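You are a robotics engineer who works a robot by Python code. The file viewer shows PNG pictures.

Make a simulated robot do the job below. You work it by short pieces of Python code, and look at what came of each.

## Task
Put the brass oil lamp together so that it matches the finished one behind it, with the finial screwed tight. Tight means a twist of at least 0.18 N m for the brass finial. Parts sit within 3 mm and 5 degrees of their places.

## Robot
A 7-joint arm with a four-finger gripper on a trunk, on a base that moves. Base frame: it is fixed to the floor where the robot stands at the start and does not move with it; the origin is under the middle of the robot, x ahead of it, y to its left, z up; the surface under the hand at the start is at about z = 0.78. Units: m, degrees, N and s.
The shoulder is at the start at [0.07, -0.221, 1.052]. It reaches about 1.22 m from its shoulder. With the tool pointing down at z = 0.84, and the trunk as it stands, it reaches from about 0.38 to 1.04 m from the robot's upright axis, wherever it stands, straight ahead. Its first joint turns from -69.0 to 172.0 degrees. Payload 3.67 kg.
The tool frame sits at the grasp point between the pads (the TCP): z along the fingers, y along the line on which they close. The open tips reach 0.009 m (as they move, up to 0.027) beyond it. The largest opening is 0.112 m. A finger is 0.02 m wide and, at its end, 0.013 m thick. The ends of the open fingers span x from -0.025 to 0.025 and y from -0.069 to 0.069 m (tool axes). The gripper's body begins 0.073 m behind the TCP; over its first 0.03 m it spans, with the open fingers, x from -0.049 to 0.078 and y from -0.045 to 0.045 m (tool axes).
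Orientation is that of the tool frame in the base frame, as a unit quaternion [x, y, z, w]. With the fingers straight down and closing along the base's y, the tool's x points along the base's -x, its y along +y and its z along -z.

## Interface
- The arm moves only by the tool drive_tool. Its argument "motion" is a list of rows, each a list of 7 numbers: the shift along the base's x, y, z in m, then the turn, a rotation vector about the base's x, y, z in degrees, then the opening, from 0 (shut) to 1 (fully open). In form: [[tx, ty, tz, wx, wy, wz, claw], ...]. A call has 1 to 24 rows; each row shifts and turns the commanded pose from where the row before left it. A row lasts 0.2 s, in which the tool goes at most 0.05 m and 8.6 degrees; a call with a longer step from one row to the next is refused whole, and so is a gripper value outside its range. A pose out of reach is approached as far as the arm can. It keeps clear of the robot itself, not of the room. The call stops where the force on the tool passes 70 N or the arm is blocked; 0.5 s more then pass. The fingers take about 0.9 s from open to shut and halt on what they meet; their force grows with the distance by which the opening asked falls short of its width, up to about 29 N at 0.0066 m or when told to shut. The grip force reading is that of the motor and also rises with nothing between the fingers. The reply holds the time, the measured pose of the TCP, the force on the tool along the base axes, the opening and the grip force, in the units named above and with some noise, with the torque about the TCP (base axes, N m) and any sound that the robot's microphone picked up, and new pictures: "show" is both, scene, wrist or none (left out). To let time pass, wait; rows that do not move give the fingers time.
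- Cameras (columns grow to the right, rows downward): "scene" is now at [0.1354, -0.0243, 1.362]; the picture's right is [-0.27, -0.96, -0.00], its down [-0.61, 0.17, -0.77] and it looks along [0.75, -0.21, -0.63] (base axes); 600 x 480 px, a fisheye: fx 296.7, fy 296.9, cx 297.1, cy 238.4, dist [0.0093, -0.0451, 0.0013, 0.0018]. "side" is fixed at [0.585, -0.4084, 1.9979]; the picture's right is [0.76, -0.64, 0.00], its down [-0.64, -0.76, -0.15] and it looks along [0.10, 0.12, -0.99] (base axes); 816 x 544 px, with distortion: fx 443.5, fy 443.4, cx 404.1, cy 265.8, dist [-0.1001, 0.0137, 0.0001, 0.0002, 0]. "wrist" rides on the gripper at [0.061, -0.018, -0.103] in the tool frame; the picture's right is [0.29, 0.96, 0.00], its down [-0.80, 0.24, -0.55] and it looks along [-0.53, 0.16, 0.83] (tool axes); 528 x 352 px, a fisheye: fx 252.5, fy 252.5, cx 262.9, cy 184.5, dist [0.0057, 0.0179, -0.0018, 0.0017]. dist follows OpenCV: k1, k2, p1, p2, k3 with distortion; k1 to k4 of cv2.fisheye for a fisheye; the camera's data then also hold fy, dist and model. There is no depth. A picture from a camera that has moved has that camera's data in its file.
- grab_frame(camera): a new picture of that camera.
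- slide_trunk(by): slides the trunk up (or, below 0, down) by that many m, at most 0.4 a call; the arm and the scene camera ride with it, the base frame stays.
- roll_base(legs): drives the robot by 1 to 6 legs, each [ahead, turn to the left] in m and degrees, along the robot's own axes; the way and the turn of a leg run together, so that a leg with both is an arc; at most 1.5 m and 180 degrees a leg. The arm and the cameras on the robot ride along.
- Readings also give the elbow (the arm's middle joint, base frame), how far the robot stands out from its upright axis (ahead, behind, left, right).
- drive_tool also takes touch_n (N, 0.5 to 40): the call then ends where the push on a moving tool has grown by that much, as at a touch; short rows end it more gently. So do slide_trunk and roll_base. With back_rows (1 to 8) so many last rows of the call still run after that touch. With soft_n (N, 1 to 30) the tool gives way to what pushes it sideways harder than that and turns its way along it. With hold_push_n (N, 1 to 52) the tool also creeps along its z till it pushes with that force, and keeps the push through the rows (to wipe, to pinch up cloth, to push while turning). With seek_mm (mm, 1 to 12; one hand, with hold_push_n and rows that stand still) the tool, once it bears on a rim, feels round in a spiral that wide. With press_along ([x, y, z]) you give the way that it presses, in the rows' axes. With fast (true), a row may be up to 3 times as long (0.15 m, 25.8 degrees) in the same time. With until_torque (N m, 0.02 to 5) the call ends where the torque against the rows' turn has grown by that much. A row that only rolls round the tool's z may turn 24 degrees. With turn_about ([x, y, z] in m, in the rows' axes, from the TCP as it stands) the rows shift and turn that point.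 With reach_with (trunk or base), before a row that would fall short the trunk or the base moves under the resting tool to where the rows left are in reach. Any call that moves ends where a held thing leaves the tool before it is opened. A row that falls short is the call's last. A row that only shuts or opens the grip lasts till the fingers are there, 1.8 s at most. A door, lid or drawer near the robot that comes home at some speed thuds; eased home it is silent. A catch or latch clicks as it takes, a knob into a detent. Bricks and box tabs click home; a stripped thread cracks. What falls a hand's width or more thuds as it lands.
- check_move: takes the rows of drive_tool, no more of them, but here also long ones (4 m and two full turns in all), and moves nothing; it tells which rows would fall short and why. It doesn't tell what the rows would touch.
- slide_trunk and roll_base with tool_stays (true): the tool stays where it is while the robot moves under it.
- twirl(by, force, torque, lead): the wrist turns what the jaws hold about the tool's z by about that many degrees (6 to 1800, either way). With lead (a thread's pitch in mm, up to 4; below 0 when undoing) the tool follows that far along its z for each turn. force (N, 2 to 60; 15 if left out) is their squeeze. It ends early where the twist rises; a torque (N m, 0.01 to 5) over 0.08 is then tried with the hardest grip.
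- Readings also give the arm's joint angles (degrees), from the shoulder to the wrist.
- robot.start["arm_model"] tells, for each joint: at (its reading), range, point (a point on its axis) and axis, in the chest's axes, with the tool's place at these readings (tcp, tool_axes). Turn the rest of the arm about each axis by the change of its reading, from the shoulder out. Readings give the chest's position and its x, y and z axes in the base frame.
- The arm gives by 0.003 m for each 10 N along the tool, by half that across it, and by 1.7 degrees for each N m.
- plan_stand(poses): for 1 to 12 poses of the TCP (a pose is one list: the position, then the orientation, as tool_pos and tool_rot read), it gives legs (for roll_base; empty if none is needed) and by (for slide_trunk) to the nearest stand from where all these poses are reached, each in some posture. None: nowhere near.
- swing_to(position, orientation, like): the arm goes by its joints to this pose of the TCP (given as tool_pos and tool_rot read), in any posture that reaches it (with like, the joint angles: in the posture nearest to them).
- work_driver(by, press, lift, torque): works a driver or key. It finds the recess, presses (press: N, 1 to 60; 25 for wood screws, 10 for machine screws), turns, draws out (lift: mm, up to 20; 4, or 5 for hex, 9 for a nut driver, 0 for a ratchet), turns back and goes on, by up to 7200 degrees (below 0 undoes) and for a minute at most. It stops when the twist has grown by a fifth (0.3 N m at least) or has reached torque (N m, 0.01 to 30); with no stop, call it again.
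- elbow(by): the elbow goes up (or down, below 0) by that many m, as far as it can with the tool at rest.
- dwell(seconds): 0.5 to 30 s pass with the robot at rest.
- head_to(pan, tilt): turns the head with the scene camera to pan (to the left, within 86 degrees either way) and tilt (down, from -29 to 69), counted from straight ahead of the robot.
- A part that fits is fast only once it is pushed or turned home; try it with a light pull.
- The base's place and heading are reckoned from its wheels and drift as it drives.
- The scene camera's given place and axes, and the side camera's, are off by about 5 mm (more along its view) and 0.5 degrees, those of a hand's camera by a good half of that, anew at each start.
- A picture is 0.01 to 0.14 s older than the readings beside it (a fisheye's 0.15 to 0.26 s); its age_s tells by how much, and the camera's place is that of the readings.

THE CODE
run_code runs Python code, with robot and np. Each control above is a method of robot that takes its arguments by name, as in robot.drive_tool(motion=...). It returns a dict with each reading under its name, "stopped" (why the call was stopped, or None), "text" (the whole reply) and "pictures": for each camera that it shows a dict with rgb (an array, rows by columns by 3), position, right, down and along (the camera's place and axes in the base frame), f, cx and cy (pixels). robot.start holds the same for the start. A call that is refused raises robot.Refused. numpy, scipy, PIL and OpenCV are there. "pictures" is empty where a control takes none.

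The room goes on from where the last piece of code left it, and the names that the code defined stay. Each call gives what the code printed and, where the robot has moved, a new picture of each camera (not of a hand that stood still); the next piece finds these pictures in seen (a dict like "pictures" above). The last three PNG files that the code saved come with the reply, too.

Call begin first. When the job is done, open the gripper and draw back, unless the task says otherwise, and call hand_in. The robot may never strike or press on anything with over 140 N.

Request:
begin()

```text
The code runs in /workdir/runs/start0.
time_s: 0.0
tool_pos: [0.5144, -0.3755, 1.0572]
tool_rot: [-0.001, 1.0, 0.0, 0.002]
ft_force: [0.1, -0.1, 0.1]
wrist_torque: [0.0, 0.02, -0.01]
gripper_width: 0.1122
grip_force: 0.2
joint angles: [169.6, -11.2, -28.0, 125.8, 18.9, -51.5, -38.5]
elbow: [0.1944, -0.1347, 1.5524]
trunk travel left (down, up): [-0.5, 0.34]
robot x, y, heading: [0.0007, 0.0016, 0.1]
stands out: [0.583, 0.28, 0.3, 0.454]
chest position: [0.0001, -0.0002, 1.0511]
chest axes: [[1.0, 0.0, -0.0003], [0.0, 1.0, 0.0004], [0.0003, -0.0004, 1.0]]
head pan, tilt: [-15.6, 39.3]
at 0 s; pictures: scene, wrist, side
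```

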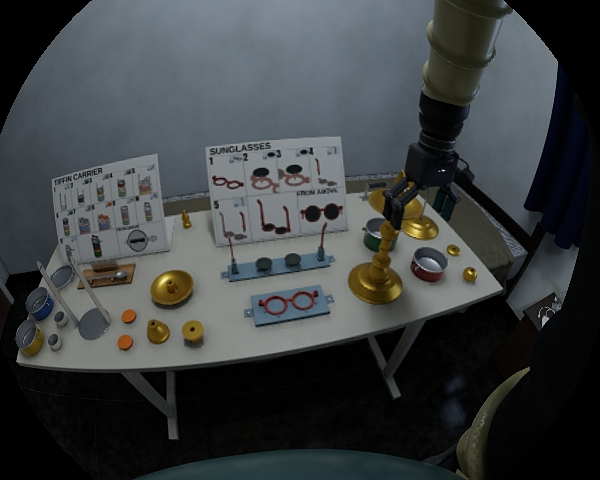

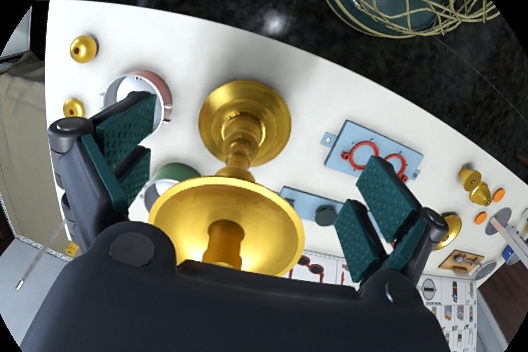

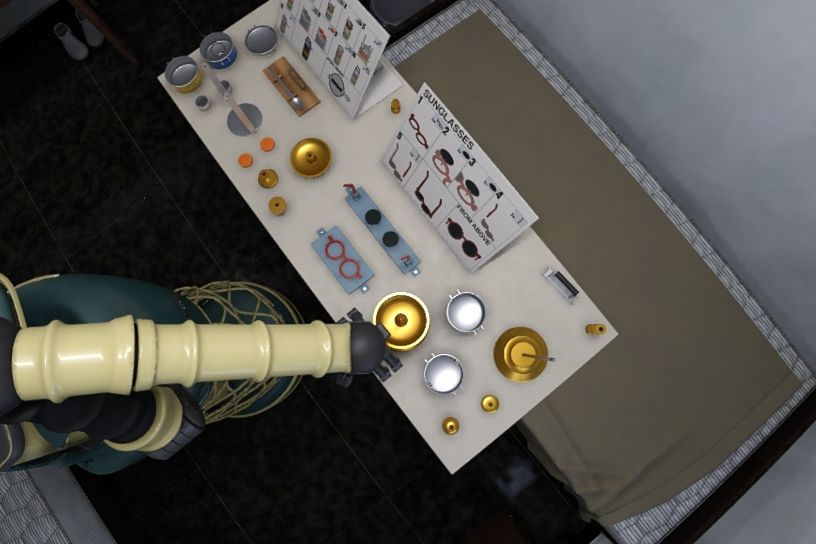

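```python
import cv2, numpy as np
from PIL import Image
print(robot.start.keys())
for k,v in robot.start['pictures'].items():
    print(k,{a:(b if a!='rgb' else b.shape) for a,b in v.items()})
print(robot.start['arm_model'])
def crop(p,box,s,name):
    im=Image.fromarray(p['rgb'] if isinstance(p,dict) else p).crop(box)
    im=im.resize((int(im.width*s),int(im.height*s)),Image.BICUBIC); im.save(name)
P=robot.start['pictures']
crop(P['scene'],(320,140,520,330),5,'a.png')
crop(P['side'],(350,240,640,480),4,'b.png')
crop(P['side'],(200,70,440,260),4.5,'c.png')
```

```text
dict_keys(['stopped', 'text', 'time_s', 'tool_pos', 'tool_rot', 'ft_force', 'wrist_torque', 'gripper_width', 'grip_force', 'joint angles', 'elbow', 'trunk travel left (down, up)', 'robot x, y, heading', 'stands out', 'chest position', 'chest axes', 'head pan, tilt', 'pictures', 'arm_model'])
scene {'position': array([ 0.1354, -0.0243,  1.362 ]), 'right': array([-2.691e-01, -9.631e-01, -3.000e-04]), 'down': array([-0.6097,  0.1706, -0.7741]), 'along': array([ 0.7456, -0.2081, -0.6331]), 'f': 296.7, 'cx': 297.1, 'cy': 238.4, 'fy': 296.9, 'dist': array([ 0.0093, -0.0451,  0.0013,  0.0018]), 'model': 'fisheye', 'age_s': 0.195, 'rgb': (480, 600, 3)}
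wrist {'position': array([ 0.4537, -0.3939,  1.162 ]), 'right': array([-2.880e-01,  9.576e-01,  1.000e-04]), 'down': array([0.7974, 0.2398, 0.5538]), 'along': array([ 0.5303,  0.1596, -0.8327]), 'f': 252.5, 'cx': 262.9, 'cy': 184.5, 'fy': 252.5, 'dist': array([ 0.0057,  0.0179, -0.0018,  0.0017]), 'model': 'fisheye', 'age_s': 0.229, 'rgb': (352, 528, 3)}
side {'position': array([ 0.585 , -0.4084,  1.9979]), 'right': array([ 0.7643, -0.6449,  0.    ]), 'down': array([-0.6373, -0.7552, -0.1535]), 'along': array([ 0.099 ,  0.1173, -0.9882]), 'f': 443.5, 'cx': 404.1, 'cy': 265.8, 'fy': 443.4, 'dist': array([-1.001e-01,  1.370e-02,  1.000e-04,  2.000e-04,  0.000e+00]), 'model': 'radial', 'age_s': 0.04, 'rgb': (544, 816, 3)}
{'at': [169.59, -11.23, -28.03, 125.81, 18.89, -51.53, -38.47], 'range': [[-66.0, 170.0], [-23.0, 147.0], [-147.0, 147.0], [2.0, 144.0], [-164.0, 164.0], [-115.0, 115.0], [-172.0, 172.0]], 'point': [[0.0697, -0.1358, 0.0002], [0.0697, -0.2211, 0.0002], [0.0973, -0.1907, 0.1507], [0.194, -0.1365, 0.4993], [0.3125, -0.2155, 0.4311], [0.5129, -0.3748, 0.2286], [0.513, -0.3749, 0.1736]], 'axis': [[0.0, -1.0, 0.0004], [0.9836, -0.0001, -0.1804], [0.1769, 0.1951, 0.9647], [0.4311, 0.8657, -0.2542], [0.614, -0.4879, -0.6204], [-0.622, -0.783, 0.0003], [0.0016, -0.0016, -1.0]], 'slides': [False, False, False, False, False, False, False], 'tcp': [0.5133, -0.3751, 0.0071], 'tool_axes': [[-1.0, -0.0002, -0.0016], [-0.0002, 1.0, -0.0016], [0.0016, -0.0016, -1.0]]}
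at 0 s; pictures: a.png, b.png, c.png
```

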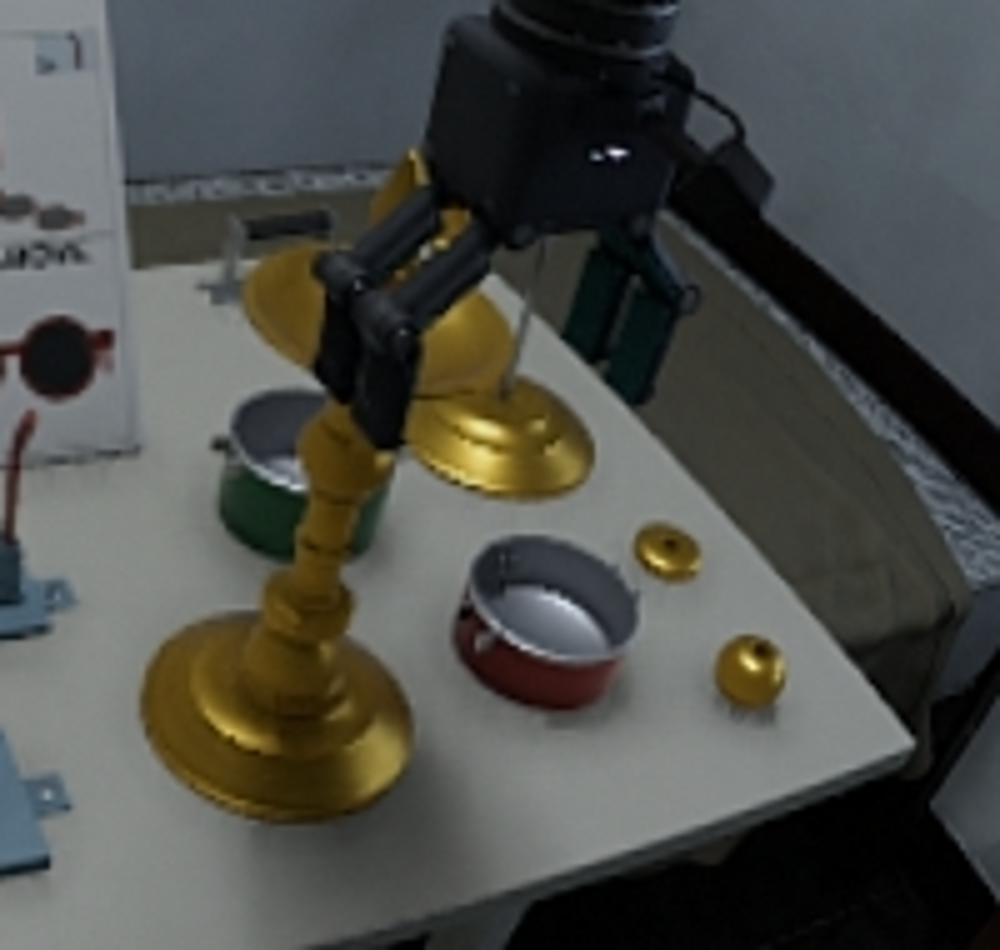

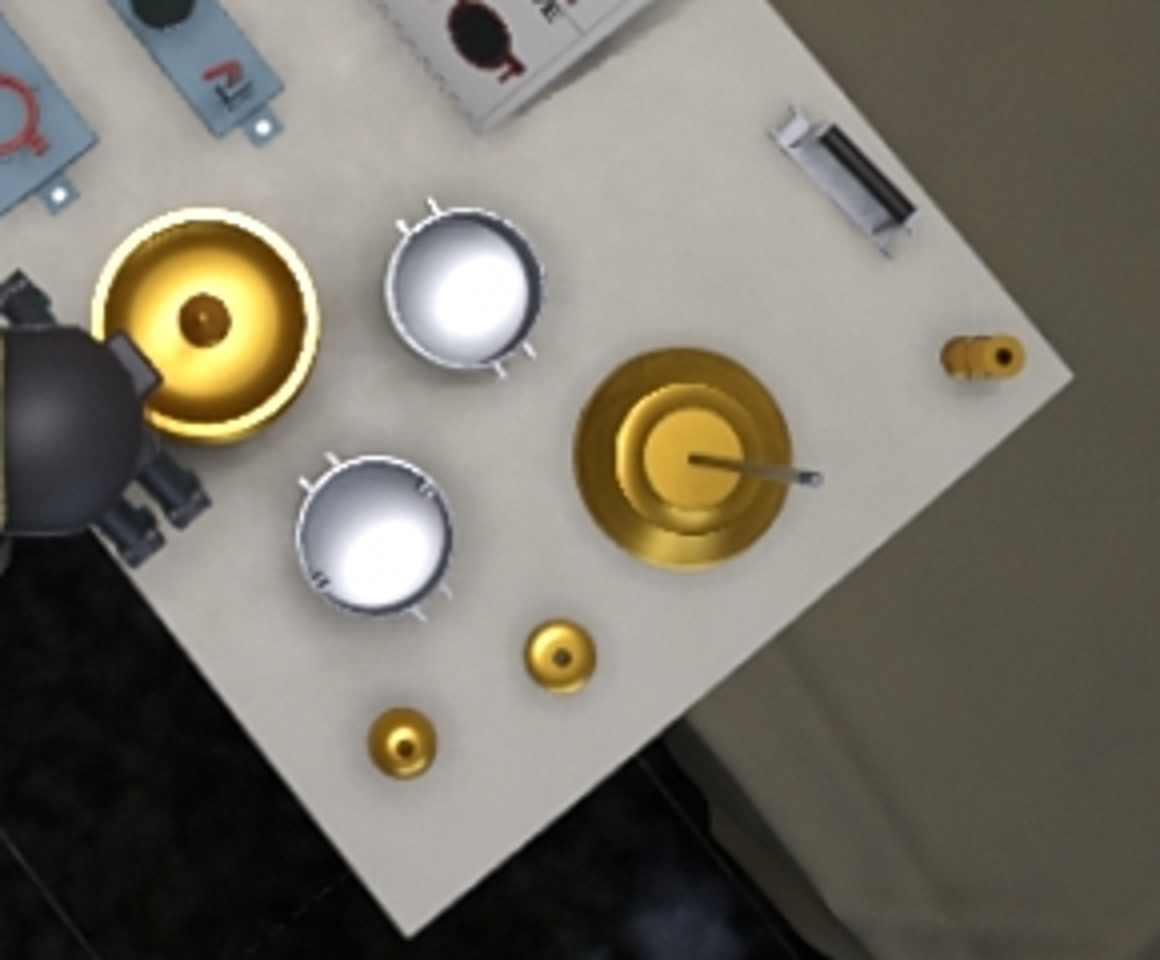

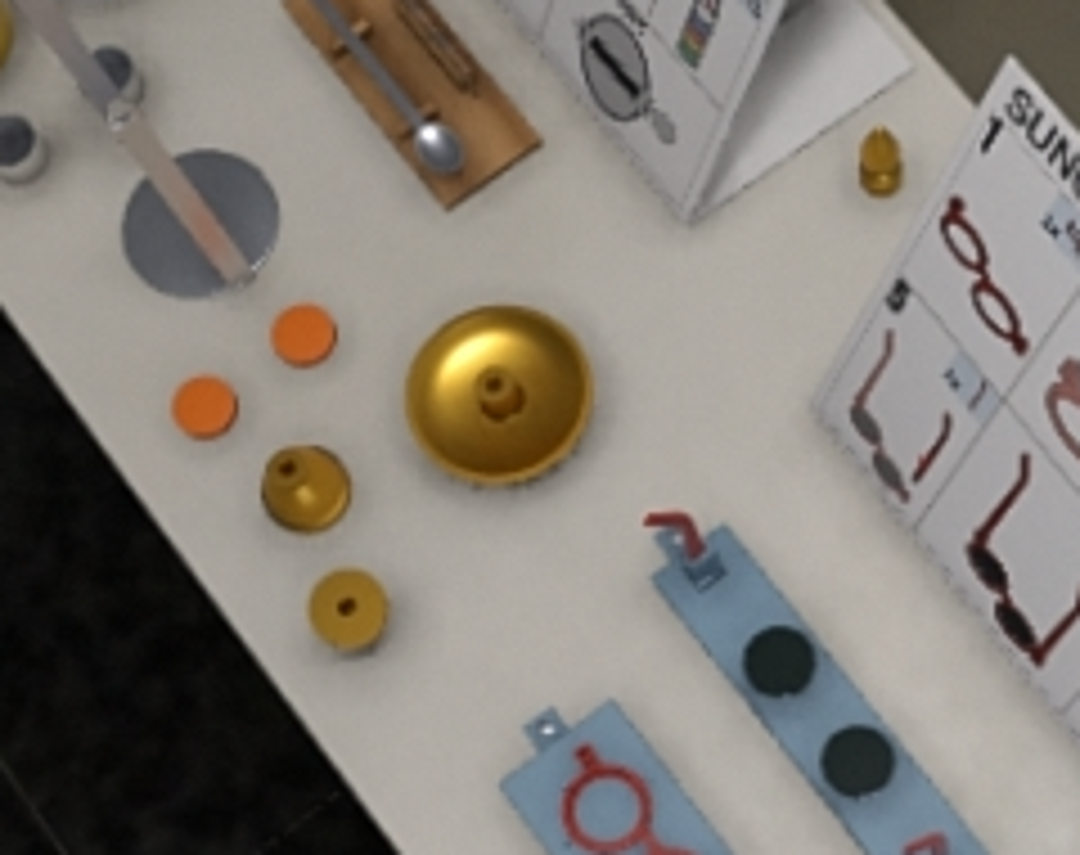

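```python
from scipy.spatial.transform import Rotation as Rot
def Kmat(p): return np.array([[p['f'],0,p['cx']],[0,p.get('fy',p['f']),p['cy']],[0,0,1.]])
def Rcam(p): return np.array([p['right'],p['down'],p['along']],float).T
def ray(p,uv):
    uv=np.array(uv,float).reshape(-1,1,2)
    if p['model']=='fisheye':
        n=cv2.fisheye.undistortPoints(uv,Kmat(p),np.array(p['dist'],float))
    else:
        n=cv2.undistortPoints(uv,Kmat(p),np.array(p['dist'],float))
    n=n.reshape(-1,2); d=np.c_[n,np.ones(len(n))]@Rcam(p).T
    d/=np.linalg.norm(d,axis=1)[:,None]
    return d
def proj(p,X):
    X=np.array(X,float).reshape(-1,3); c=(X-p['position'])@Rcam(p)
    if p['model']=='fisheye':
        r=np.hypot(c[:,0],c[:,1]); th=np.arctan2(r,c[:,2]); k=p['dist']
        td=th*(1+k[0]*th**2+k[1]*th**4+k[2]*th**6+k[3]*th**8)
        s=td/np.maximum(r,1e-12)
        return np.c_[p['cx']+p['f']*c[:,0]*s,p['cy']+p['fy']*c[:,1]*s]
    return cv2.projectPoints(c.reshape(-1,1,3),np.zeros(3),np.zeros(3),Kmat(p),np.array(p['dist'],float))[0].reshape(-1,2)
def onz(p,uv,z):
    d=ray(p,uv); t=(z-p['position'][2])/d[:,2]
    return p['position']+d*t[:,None]
def tri(obs):
    A=np.zeros((3,3));b=np.zeros(3)
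    for p,uv in obs:
        d=ray(p,uv)[0];M=np.eye(3)-np.outer(d,d);A+=M;b+=M@p['position']
    X=np.linalg.solve(A,b)
    return X,[np.round(proj(p,X)[0]-uv,1) for p,uv in obs]
np.set_printoptions(precision=4,suppress=True,linewidth=160)
S=P['side'];C=P['scene'];W=P['wrist']
for n,s,c in [('rodfoot',(523,354.7),(421.5,218.5)),('ball',(450.5,426),(470,274)),('disc',(490,404),(453.5,250)),('bowl',(311,158),(172,287)),('bell top',(264,174),(152,323)),('funnel top',(277,205),(192.5,329)),('finial',(395.5,110),(187,226)),('corner',(452,474.5),(503,289)),('corner2',(156,76),(17,362))]:
    print(n,tri([(S,s),(C,c)]),onz(S,s,0.78))
for n,s in [('rodtop',(553,359.5)),('spool',(590,329.5)),('spooltop',(601,329)),('model',(401,320)),('cornerfar',(618,334))]:
    print(n,onz(S,s,0.78),onz(S,s,0.85),onz(S,s,1.0))
```

```text
rodfoot (array([ 0.7919, -0.6586,  0.7963]), [array([-0.,  1.]), array([-0.7, -0.2])]) [[ 0.7965 -0.6601  0.78  ]]
ball (array([ 0.5204, -0.6767,  0.7757]), [array([-0.2,  1. ]), array([-0.8, -0.2])]) [[ 0.5227 -0.6741  0.78  ]]
disc (array([ 0.6401, -0.7046,  0.7654]), [array([-0.1,  0.8]), array([-0.6, -0.2])]) [[ 0.641  -0.6996  0.78  ]]
bowl (array([0.7059, 0.163 , 0.7807]), [array([-1.4, -2.3]), array([2.6, 0.7])]) [[0.7047 0.155  0.78  ]]
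bell top (array([0.5706, 0.2027, 0.8078]), [array([-1.8, -2.7]), array([3.6, 0.8])]) [[0.5695 0.2066 0.78  ]]
funnel top (array([0.544 , 0.1059, 0.7971]), [array([-1., -2.]), array([2.6, 0.7])]) [[0.5421 0.1064 0.78  ]]
finial (array([0.9959, 0.1248, 0.77  ]), [array([-1.3, -2.4]), array([2.2, 0.6])]) [[0.9904 0.1118 0.78  ]]
corner (array([ 0.4369, -0.7838,  0.751 ]), [array([-0.3,  1.3]), array([-0.9, -0.3])]) [[ 0.4432 -0.773   0.78  ]]
corner2 (array([0.4955, 0.7206, 0.7739]), [array([-2.9, -1.7]), array([2.3, 0.3])]) [[0.4999 0.7029 0.78  ]]
rodtop [[ 0.8508 -0.7242  0.78  ]] [[ 0.8355 -0.706   0.85  ]] [[ 0.8028 -0.6672  1.    ]]
spool [[ 0.9855 -0.7326  0.78  ]] [[ 0.9625 -0.714   0.85  ]] [[ 0.9132 -0.6741  1.    ]]
spooltop [[ 1.0104 -0.7524  0.78  ]] [[ 0.986  -0.7326  0.85  ]] [[ 0.9336 -0.6902  1.    ]]
model [[ 0.6039 -0.3729  0.78  ]] [[ 0.6028 -0.3749  0.85  ]] [[ 0.6005 -0.3793  1.    ]]
cornerfar [[ 1.0382 -0.7947  0.78  ]] [[ 1.0121 -0.7725  0.85  ]] [[ 0.9563 -0.7249  1.    ]]
at 0 s; pictures: none, as the robot has not moved
```

```python
def show(r,keys=('stopped','time_s','tool_pos','tool_rot','ft_force','wrist_torque','gripper_width','grip_force','joint angles')):
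    print({k:r.get(k) for k in keys})
r=robot.drive_tool(motion=[[-0.015,0,0.04,0,0,0,1]]*4+[[0,-0.04,0,0,0,0,1]]*3)
show(r)
r=robot.head_to(pan=-35,tilt=35)
print(r['text'])
crop(r['pictures']['scene'],(200,120,420,340),5,'a.png')
```

```text
{'stopped': None, 'time_s': 0.8, 'tool_pos': [0.5094, -0.3758, 1.0685], 'tool_rot': [-0.001, 1.0, 0.0, 0.002], 'ft_force': [-0.4, 0.5, -0.9], 'wrist_torque': [-0.01, -0.02, -0.02], 'gripper_width': 0.1122, 'grip_force': 0.1, 'joint angles': [169.6, -13.3, -29.8, 125.6, 20.9, -53.6, -40.9]}
time_s: 1.9
tool_pos: [0.5095, -0.3761, 1.0683]
tool_rot: [-0.001, 1.0, 0.0, 0.001]
ft_force: [1.0, 0.4, 0.2]
wrist_torque: [0.0, 0.03, 0.03]
gripper_width: 0.1122
grip_force: 0.1
joint angles: [169.6, -13.4, -29.8, 125.6, 20.8, -53.6, -40.9]
elbow: [0.1923, -0.1173, 1.5482]
trunk travel left (down, up): [-0.5, 0.34]
robot x, y, heading: [0.0007, 0.0016, 0.1]
stands out: [0.578, 0.28, 0.3, 0.454]
chest position: [-0.0001, -0.0001, 1.0512]
chest axes: [[1.0, 0.0, -0.0001], [0.0, 1.0, 0.0003], [0.0001, -0.0003, 1.0]]
head pan, tilt: [-17.2, 38.8]
cut short: leg 1
at 2 s; pictures: scene, wrist, side, a.png
```

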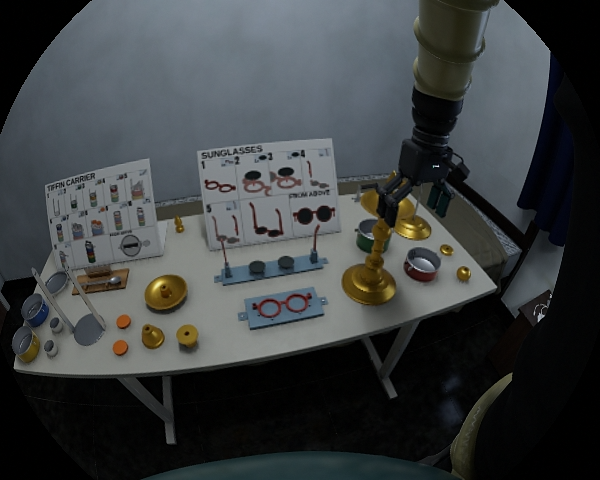

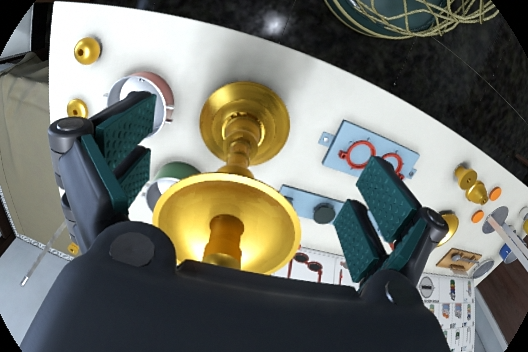

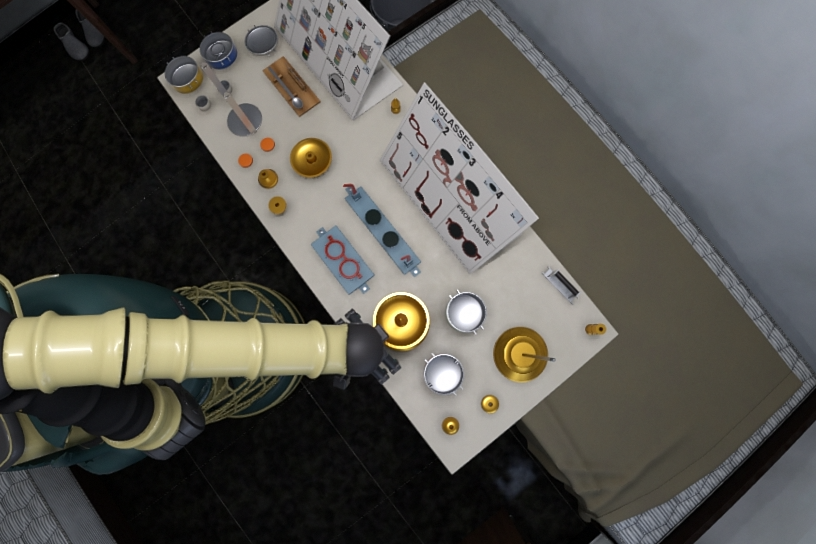

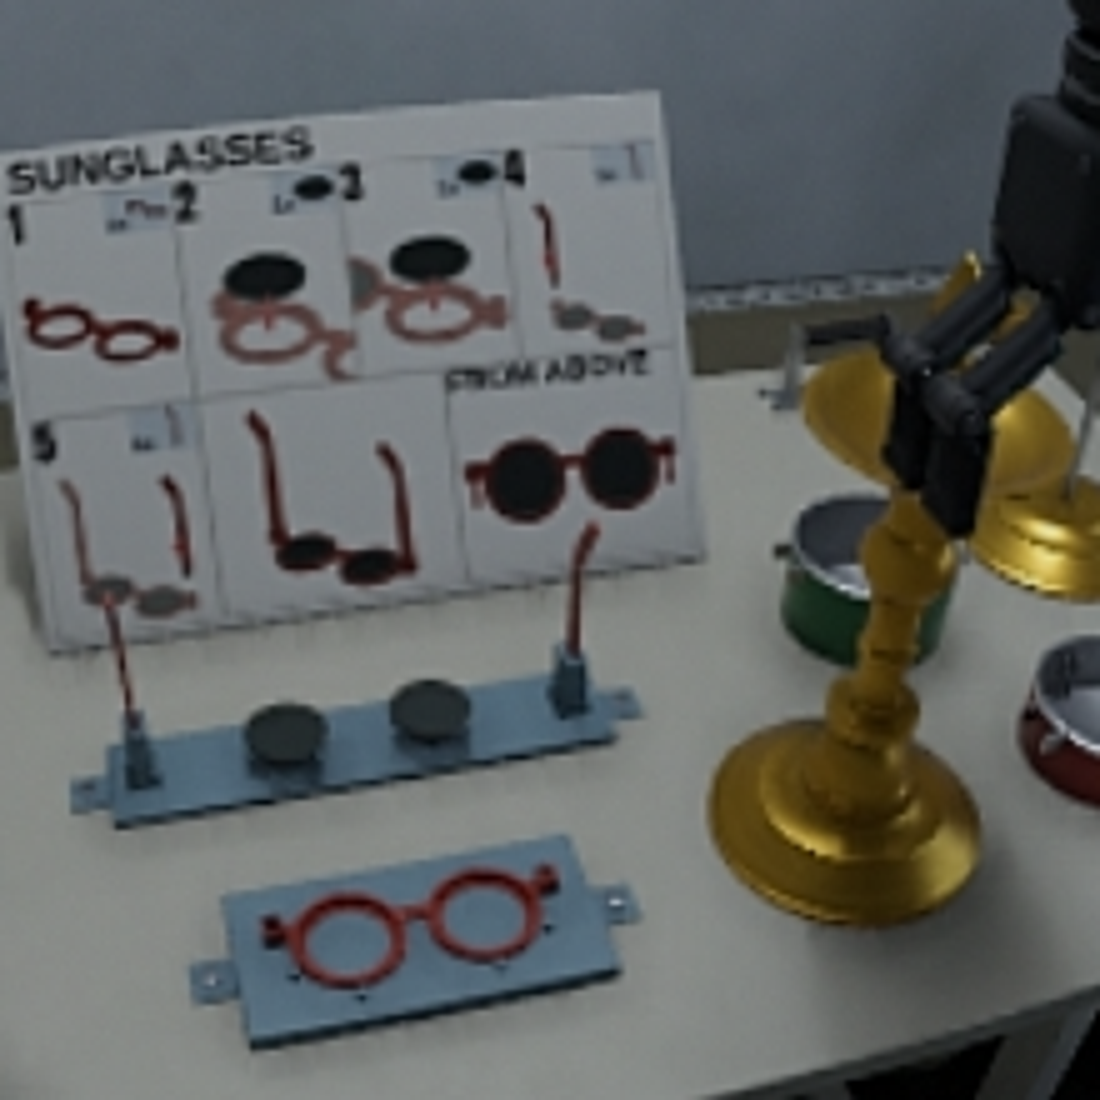

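```python
print(robot.check_move(motion=[[-0.015,0,0.04,0,0,0,1]]*4+[[0,-0.04,0,0,0,0,1]]*3)['text'])
r=robot.slide_trunk(by=0.15)
print(r['text'])
```

```text
would fall short: row 1, 2, 3, 4 (row 1: the arm would meet the robot's body; short by 0.044 m and 0.0 degrees; the last pose is in reach with the trunk moved by 0.1 m; with reach_with the robot looks for a place from which the rows are in reach)
time_s: 4.3
tool_pos: [0.5096, -0.3767, 1.2193]
tool_rot: [-0.001, 1.0, 0.0, 0.001]
ft_force: [-0.6, -0.8, 0.4]
wrist_torque: [-0.04, -0.01, 0.03]
gripper_width: 0.1122
grip_force: 0.0
joint angles: [169.6, -13.5, -29.8, 125.6, 21.0, -53.7, -41.0]
elbow: [0.1941, -0.1197, 1.6966]
trunk travel left (down, up): [-0.65, 0.19]
robot x, y, heading: [0.0007, 0.0016, 0.1]
stands out: [0.579, 0.28, 0.3, 0.454]
chest position: [0.0001, -0.0005, 1.201]
chest axes: [[1.0, 0.0, -0.0001], [0.0, 1.0, 0.0003], [0.0001, -0.0003, 1.0]]
head pan, tilt: [-17.2, 38.8]
at 4 s; pictures: scene, wrist, side
```

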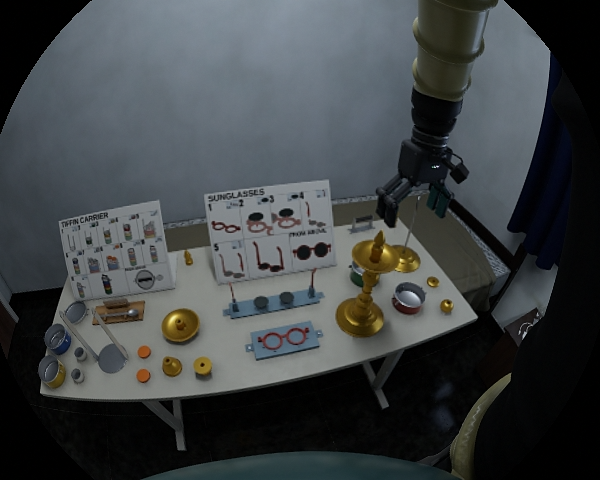

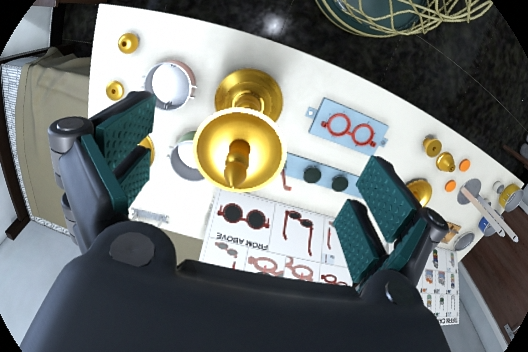

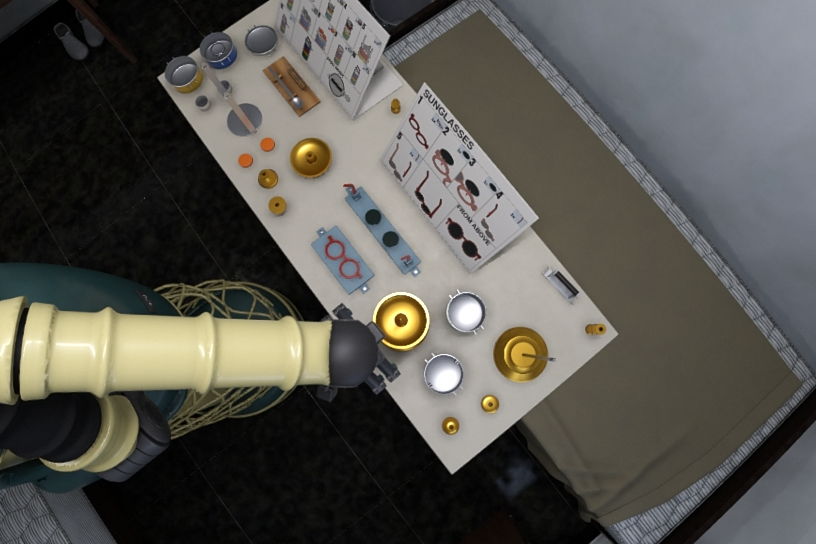

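```python
P1=dict(seen)
crop(seen['scene'],(320,180,480,350),6,'a.png')
crop(seen['wrist'],(90,20,320,220),5,'b.png')
print(robot.check_move(motion=[[0.1,-0.2,0,0,0,0,1]])['text'])
print(robot.plan_stand(poses=[[0.79,-0.66,1.15,0,1,0,0],[0.79,-0.66,0.82,0,1,0,0],[0.97,-0.72,0.82,0,1,0,0],[0.52,-0.67,0.79,0,1,0,0],[0.99,0.12,0.8,0,1,0,0],[0.57,0.2,0.8,0,1,0,0]])['text'])
```

```text
every row is in reach
legs: [[0.0, -14.0], [0.3092, 0.0], [0.0, 14.0]]
by: 0.0
at 4 s; pictures: scene, wrist, side, a.png, b.png
```

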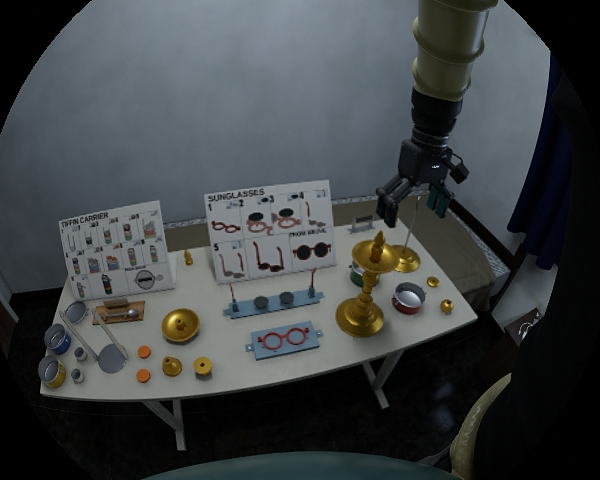

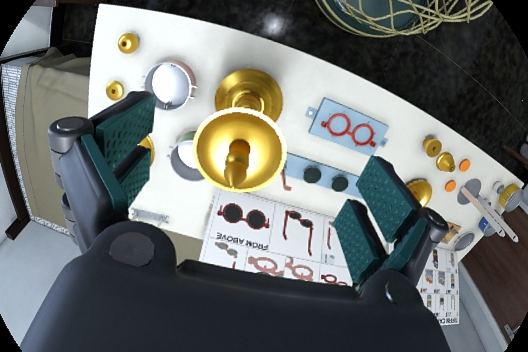

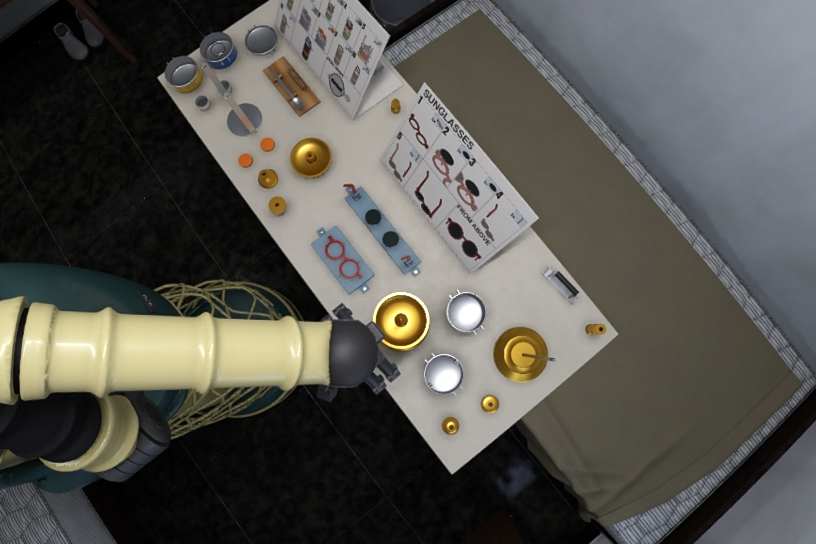

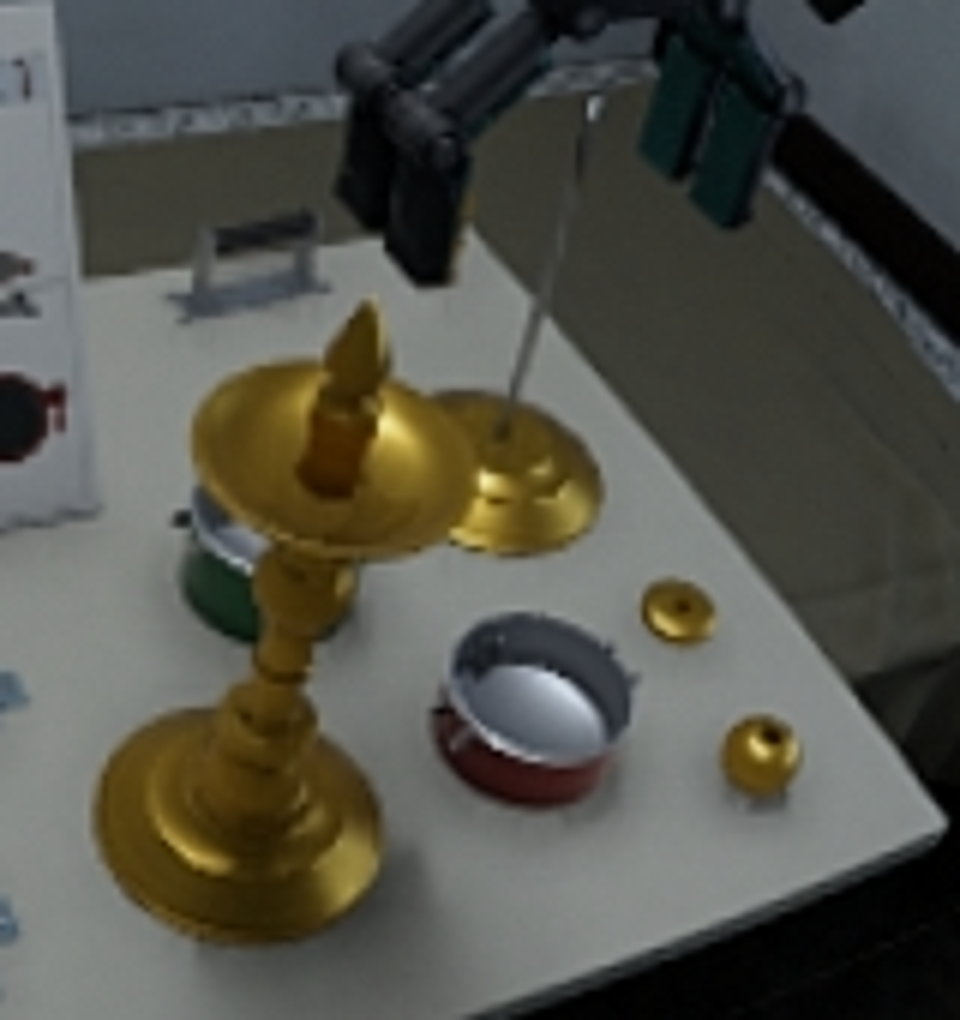

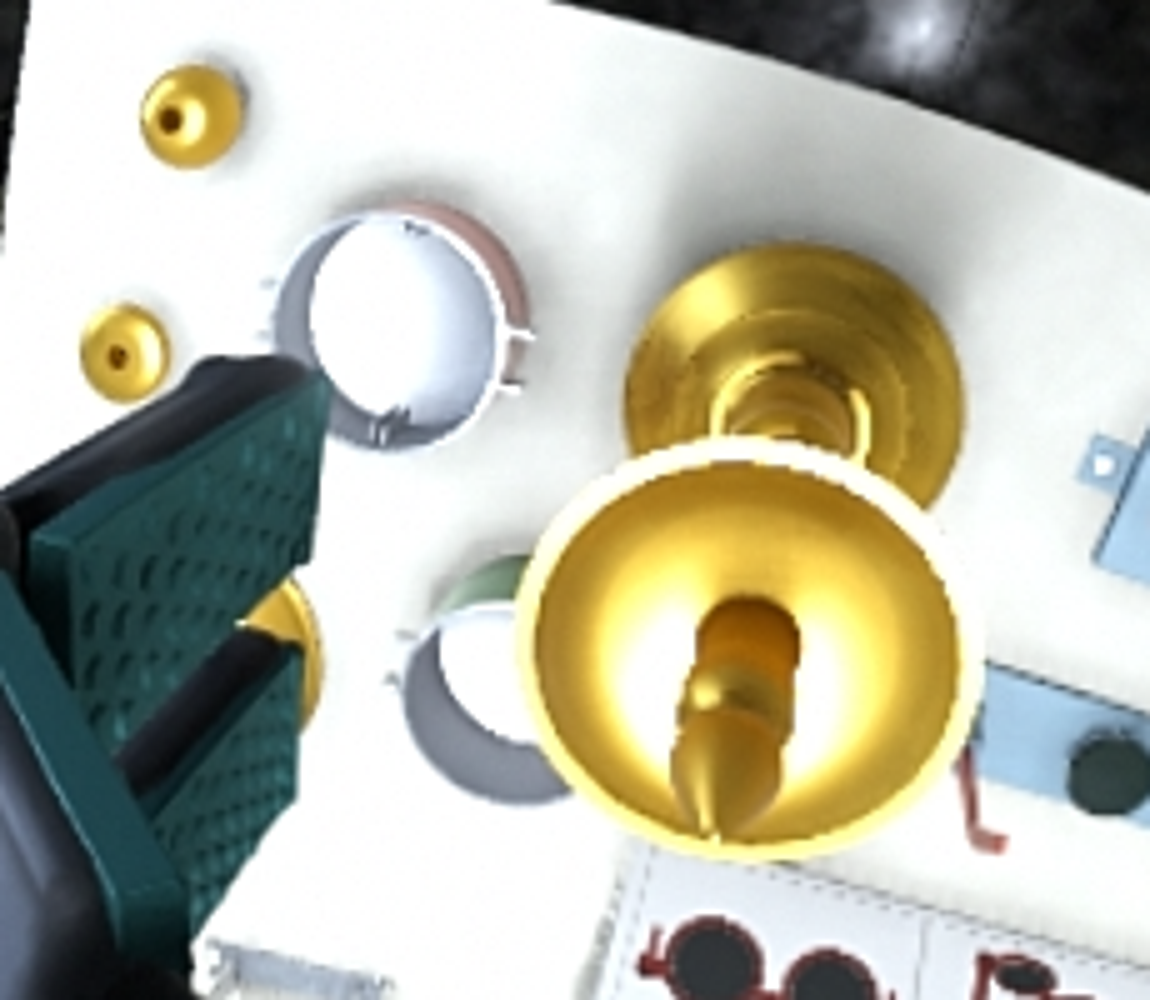

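```python
st={'r':r}
def rd(r):
    st['r']=r; return r
def cur():
    r=st['r']; return np.array(r['tool_pos']),Rot.from_quat(r['tool_rot'])
st['r']=robot.dwell(seconds=0.5)
st['g']=1.0
p0=np.array(robot.start['tool_pos']);R0=Rot.from_quat(robot.start['tool_rot']).as_matrix()
Rct=R0.T@Rcam(W); pct=R0.T@(W['position']-p0)
print(Rct,pct)
def rows_to(p,R,g=None,step=0.04,astep=7.0,start=None):
    p0,R0=start if start is not None else cur()
    g=st['g'] if g is None else g
    if R is None: R=R0
    d=np.array(p,float)-p0; w=np.degrees((R*R0.inv()).as_rotvec())
    n=max(1,int(np.ceil(max(np.linalg.norm(d)/step,np.linalg.norm(w)/astep))))
    return [list(map(float,list(d/n)+list(w/n)+[g]))]*n
def chk(p,R,start=None):
    rows=rows_to(p,R,step=0.06,astep=12,start=start)
    return robot.check_move(motion=rows[:24])['text']
def goto(p,R=None,g=None,step=0.04,astep=7.0,quiet=False,**kw):
    rows=rows_to(p,R,g,step,astep)
    if g is not None: st['g']=g
    for i in range(0,len(rows),24):
        r=rd(robot.drive_tool(motion=rows[i:i+24],**kw))
        if r['stopped'] or 'short' in r['text']:
            print('!!',r['text']); return r
    if not quiet: brief(r)
    return r
def brief(r):
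    print('pos',r['tool_pos'],'rot',r['tool_rot'],'F',r['ft_force'],'T',r['wrist_torque'],'w',r['gripper_width'],'gf',r['grip_force'],'q',r['joint angles'],'stop',r['stopped'])
def campose(cp,along,down):
    a=np.array(along,float);a/=np.linalg.norm(a);d=np.array(down,float);d-=a*(a@d);d/=np.linalg.norm(d)
    Rc=np.array([np.cross(d,a),d,a]).T; Rt=Rc@Rct.T
    return np.array(cp)-Rt@pct,Rot.from_matrix(Rt)
LM=np.array([0.60,-0.375])
print(tri([(P1['scene'],(382,230.5)),(P1['wrist'],(232.5,187)),(S,(401,320))]))
for cp in [(0.53,-0.13,0.96),(0.42,-0.19,0.96),(0.40,-0.55,0.96)]:
    a=np.r_[LM-cp[:2],0]
    p,R=campose(cp,a,(0,0,1))
    print(p,R.as_matrix()[:,2],chk(p,R))
```

```text
[[ 0.2861 -0.8001 -0.5273]
 [ 0.9582  0.2382  0.1585]
 [-0.0012 -0.5506  0.8348]] [ 0.0603 -0.0183 -0.105 ]
(array([ 0.6002, -0.3817,  1.0977]), [array([-0.2, -1.2]), array([ 0.5, -3.7]), array([ 0.3, -0.6])])
[ 0.5637 -0.2476  0.9548] [ 0.2281 -0.803  -0.5506] would fall short: row 1, 2, 3, 4, 5, 6, 7, 8, 9 (row 1: the arm would meet the robot's body; short by 0.033 m and 12.0 degrees; another posture of the arm reaches the last pose; with reach_with the robot looks for a place from which the rows are in reach)
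[ 0.5054 -0.2776  0.9548] [ 0.5812 -0.5992 -0.5506] would fall short: row 1, 2, 3, 4, 5, 6, 7 (row 1: the arm would meet the robot's body; short by 0.04 m and 12.0 degrees; the last pose is in reach with the trunk moved by 0.1 m; with reach_with the robot looks for a place from which the rows are in reach)
[ 0.492  -0.4693  0.9548] [ 0.6291  0.5488 -0.5506] every row is in reach
at 5 s; pictures: scene, wrist, side
```

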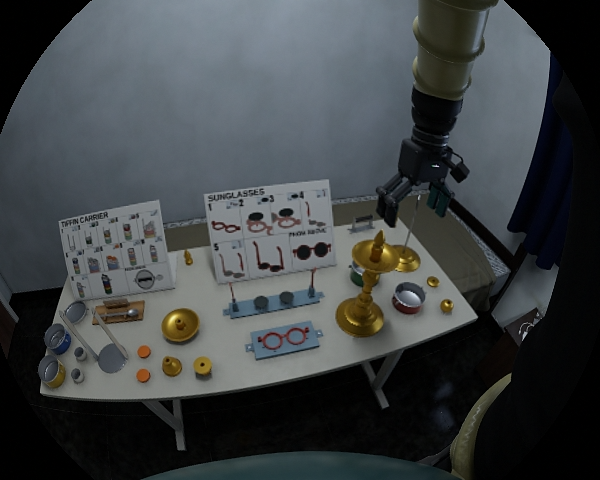

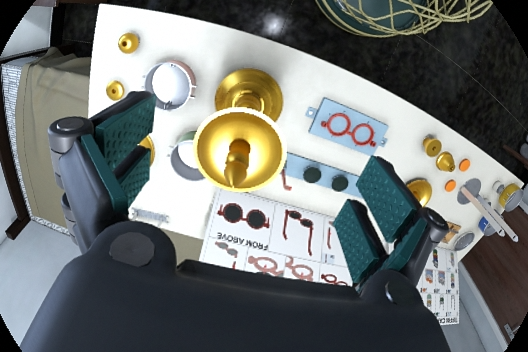

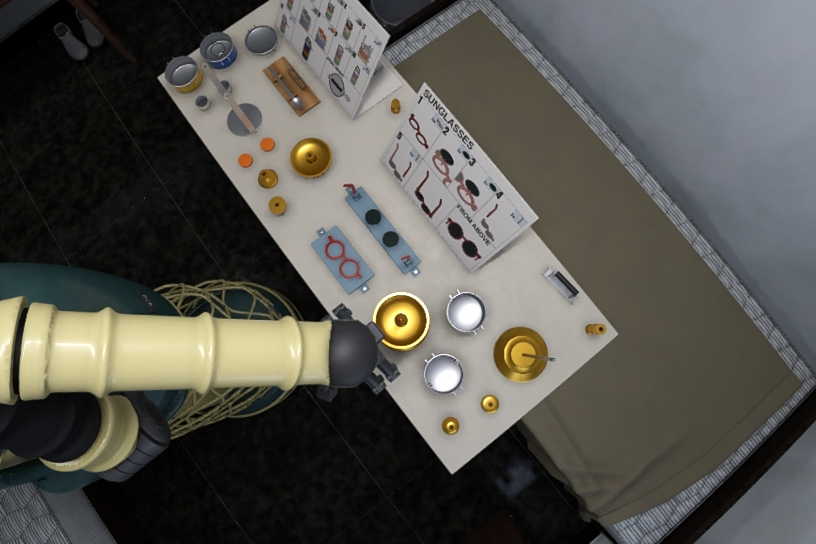

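```python
cp=(0.39,-0.55,0.96)
p,R=campose(cp,np.r_[LM-cp[:2],0],(0,0,1))
print(chk(p+[0,0,0.2],R))
r=goto(p+[0,0,0.2],R)
print(chk(p,R))
if not r['stopped'] and np.linalg.norm(cur()[0]-p-[0,0,0.2])<0.01:
    r=goto(p,R)
def grab(c='wrist',n=1):
    out=None;acc=0
    for i in range(n):
        g=robot.grab_frame(camera=c); pp=g['pictures'][c]; acc=acc+pp['rgb'].astype(float)
        out=dict(pp)
    out['rgb']=(acc/n).round().astype(np.uint8); return out
robot.dwell(seconds=0.5)
V1=grab('wrist',3)
def virt(p,target,hw,hh,res,name=None,up=(0,0,1),level=False):
    # re-render as pinhole view onto a plane through target; res m/px
    target=np.array(target,float)
    a=target-p['position']
    if level: a[2]=0
    a/=np.linalg.norm(a); u=np.array(up,float);u-=a*(a@u);u/=np.linalg.norm(u); rr=np.cross(a,u)
    xs=np.arange(-hw,hw,res);ys=np.arange(hh,-hh,-res)
    X=target+xs[None,:,None]*rr+ys[:,None,None]*u
    uv=proj(p,X.reshape(-1,3)).reshape(len(ys),len(xs),2).astype(np.float32)
    im=cv2.remap(p['rgb'],uv[...,0],uv[...,1],cv2.INTER_CUBIC)
    if name: Image.fromarray(im).save(name)
    return im
virt(V1,(0.6,-0.38,0.92),0.1,0.19,0.0003,'a.png',level=True);
```

```text
every row is in reach
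pos [0.4831, -0.4692, 1.1545] rot [-0.175, 0.863, 0.222, 0.418] F [-0.8, 0.8, 0.5] T [-0.04, -0.02, -0.02] w 0.1122 gf 0.0 q [168.5, 14.6, -52.1, 133.7, 70.5, -62.4, -131.7] stop None
every row is in reach
pos [0.4838, -0.4706, 0.9579] rot [-0.175, 0.863, 0.224, 0.417] F [0.0, 1.0, 1.1] T [-0.05, 0.0, -0.02] w 0.1122 gf 0.1 q [146.9, 30.3, -45.0, 132.2, 85.7, -61.8, -158.4] stop None
at 9 s; pictures: scene, wrist, side, a.png
```

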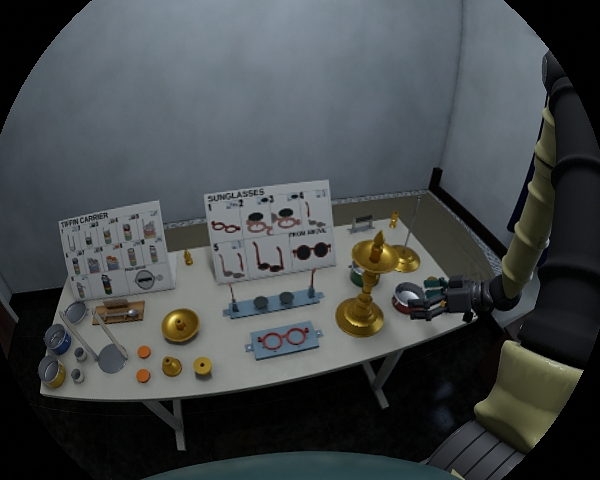

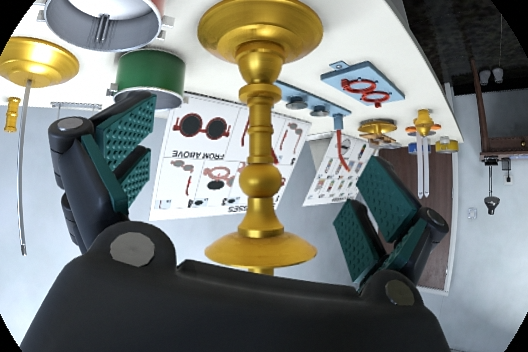

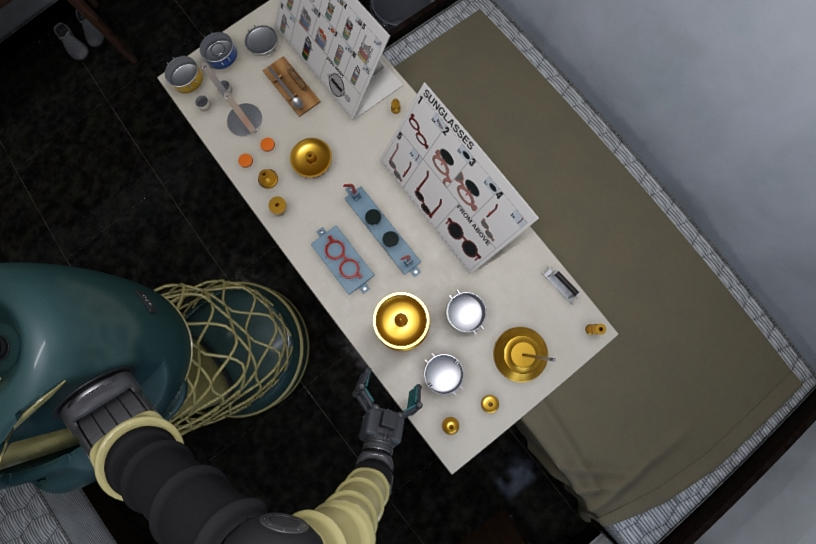

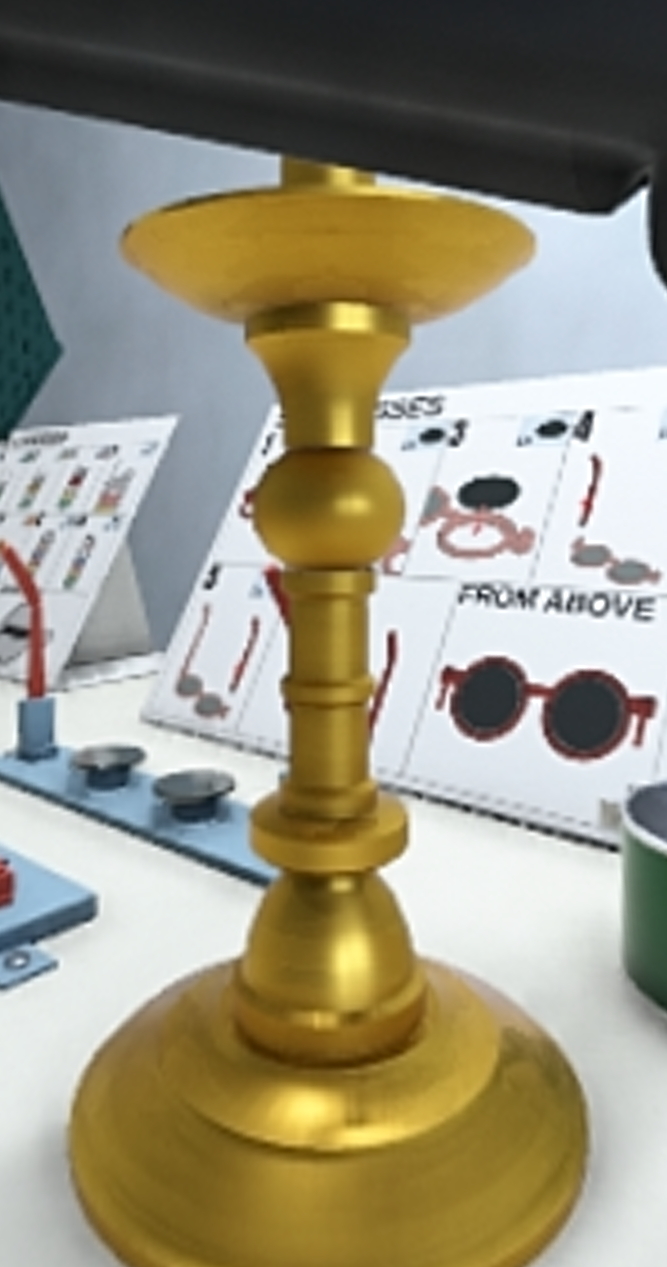

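```python
p,R=cur()
r=goto(p+[0,0,0.11],R); robot.dwell(seconds=0.5); V2=grab('wrist',3)
r=goto(p+[0,0,-0.075],R); robot.dwell(seconds=0.5); V3=grab('wrist',3)
def grid(im,hw,hh,res,z0,name):
    im=im.copy()
    for z in np.arange(np.ceil((z0-hh)*100)/100,z0+hh,0.01):
        y=int((z0+hh-z)/res); cv2.line(im,(0,y),(25,y),(255,0,0),1); cv2.putText(im,'%.2f'%z,(28,y+4),0,0.4,(255,0,0),1)
    for x in np.arange(-np.floor(hw*100)/100,hw,0.01):
        xx=int((x+hw)/res); cv2.line(im,(xx,0),(xx,20 if abs(x)>1e-6 else 40),(255,0,0),1)
    Image.fromarray(im).save(name)
grid(virt(V2,(0.6,-0.38,1.03),0.08,0.1,0.0002,level=True),0.08,0.1,0.0002,1.03,'a.png')
grid(virt(V3,(0.6,-0.38,0.85),0.09,0.11,0.0002,level=True),0.09,0.11,0.0002,0.85,'b.png')
print(V2['position'],V3['position'])
```

```text
pos [0.4831, -0.4732, 1.0674] rot [-0.175, 0.864, 0.225, 0.416] F [-0.7, -0.2, 1.1] T [0.0, 0.01, 0.01] w 0.1122 gf 0.0 q [156.5, 19.1, -51.2, 134.2, 79.1, -65.5, -145.3] stop None
pos [0.4832, -0.4708, 0.8804] rot [-0.175, 0.863, 0.225, 0.418] F [-0.4, -0.5, 0.4] T [0.04, -0.04, -0.02] w 0.1122 gf 0.0 q [139.1, 37.8, -39.1, 129.1, 89.5, -59.6, -166.0] stop None
[ 0.3914 -0.5483  1.0715] [ 0.3906 -0.5472  0.885 ]
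at 13 s; pictures: scene, wrist, side, a.png, b.png
```

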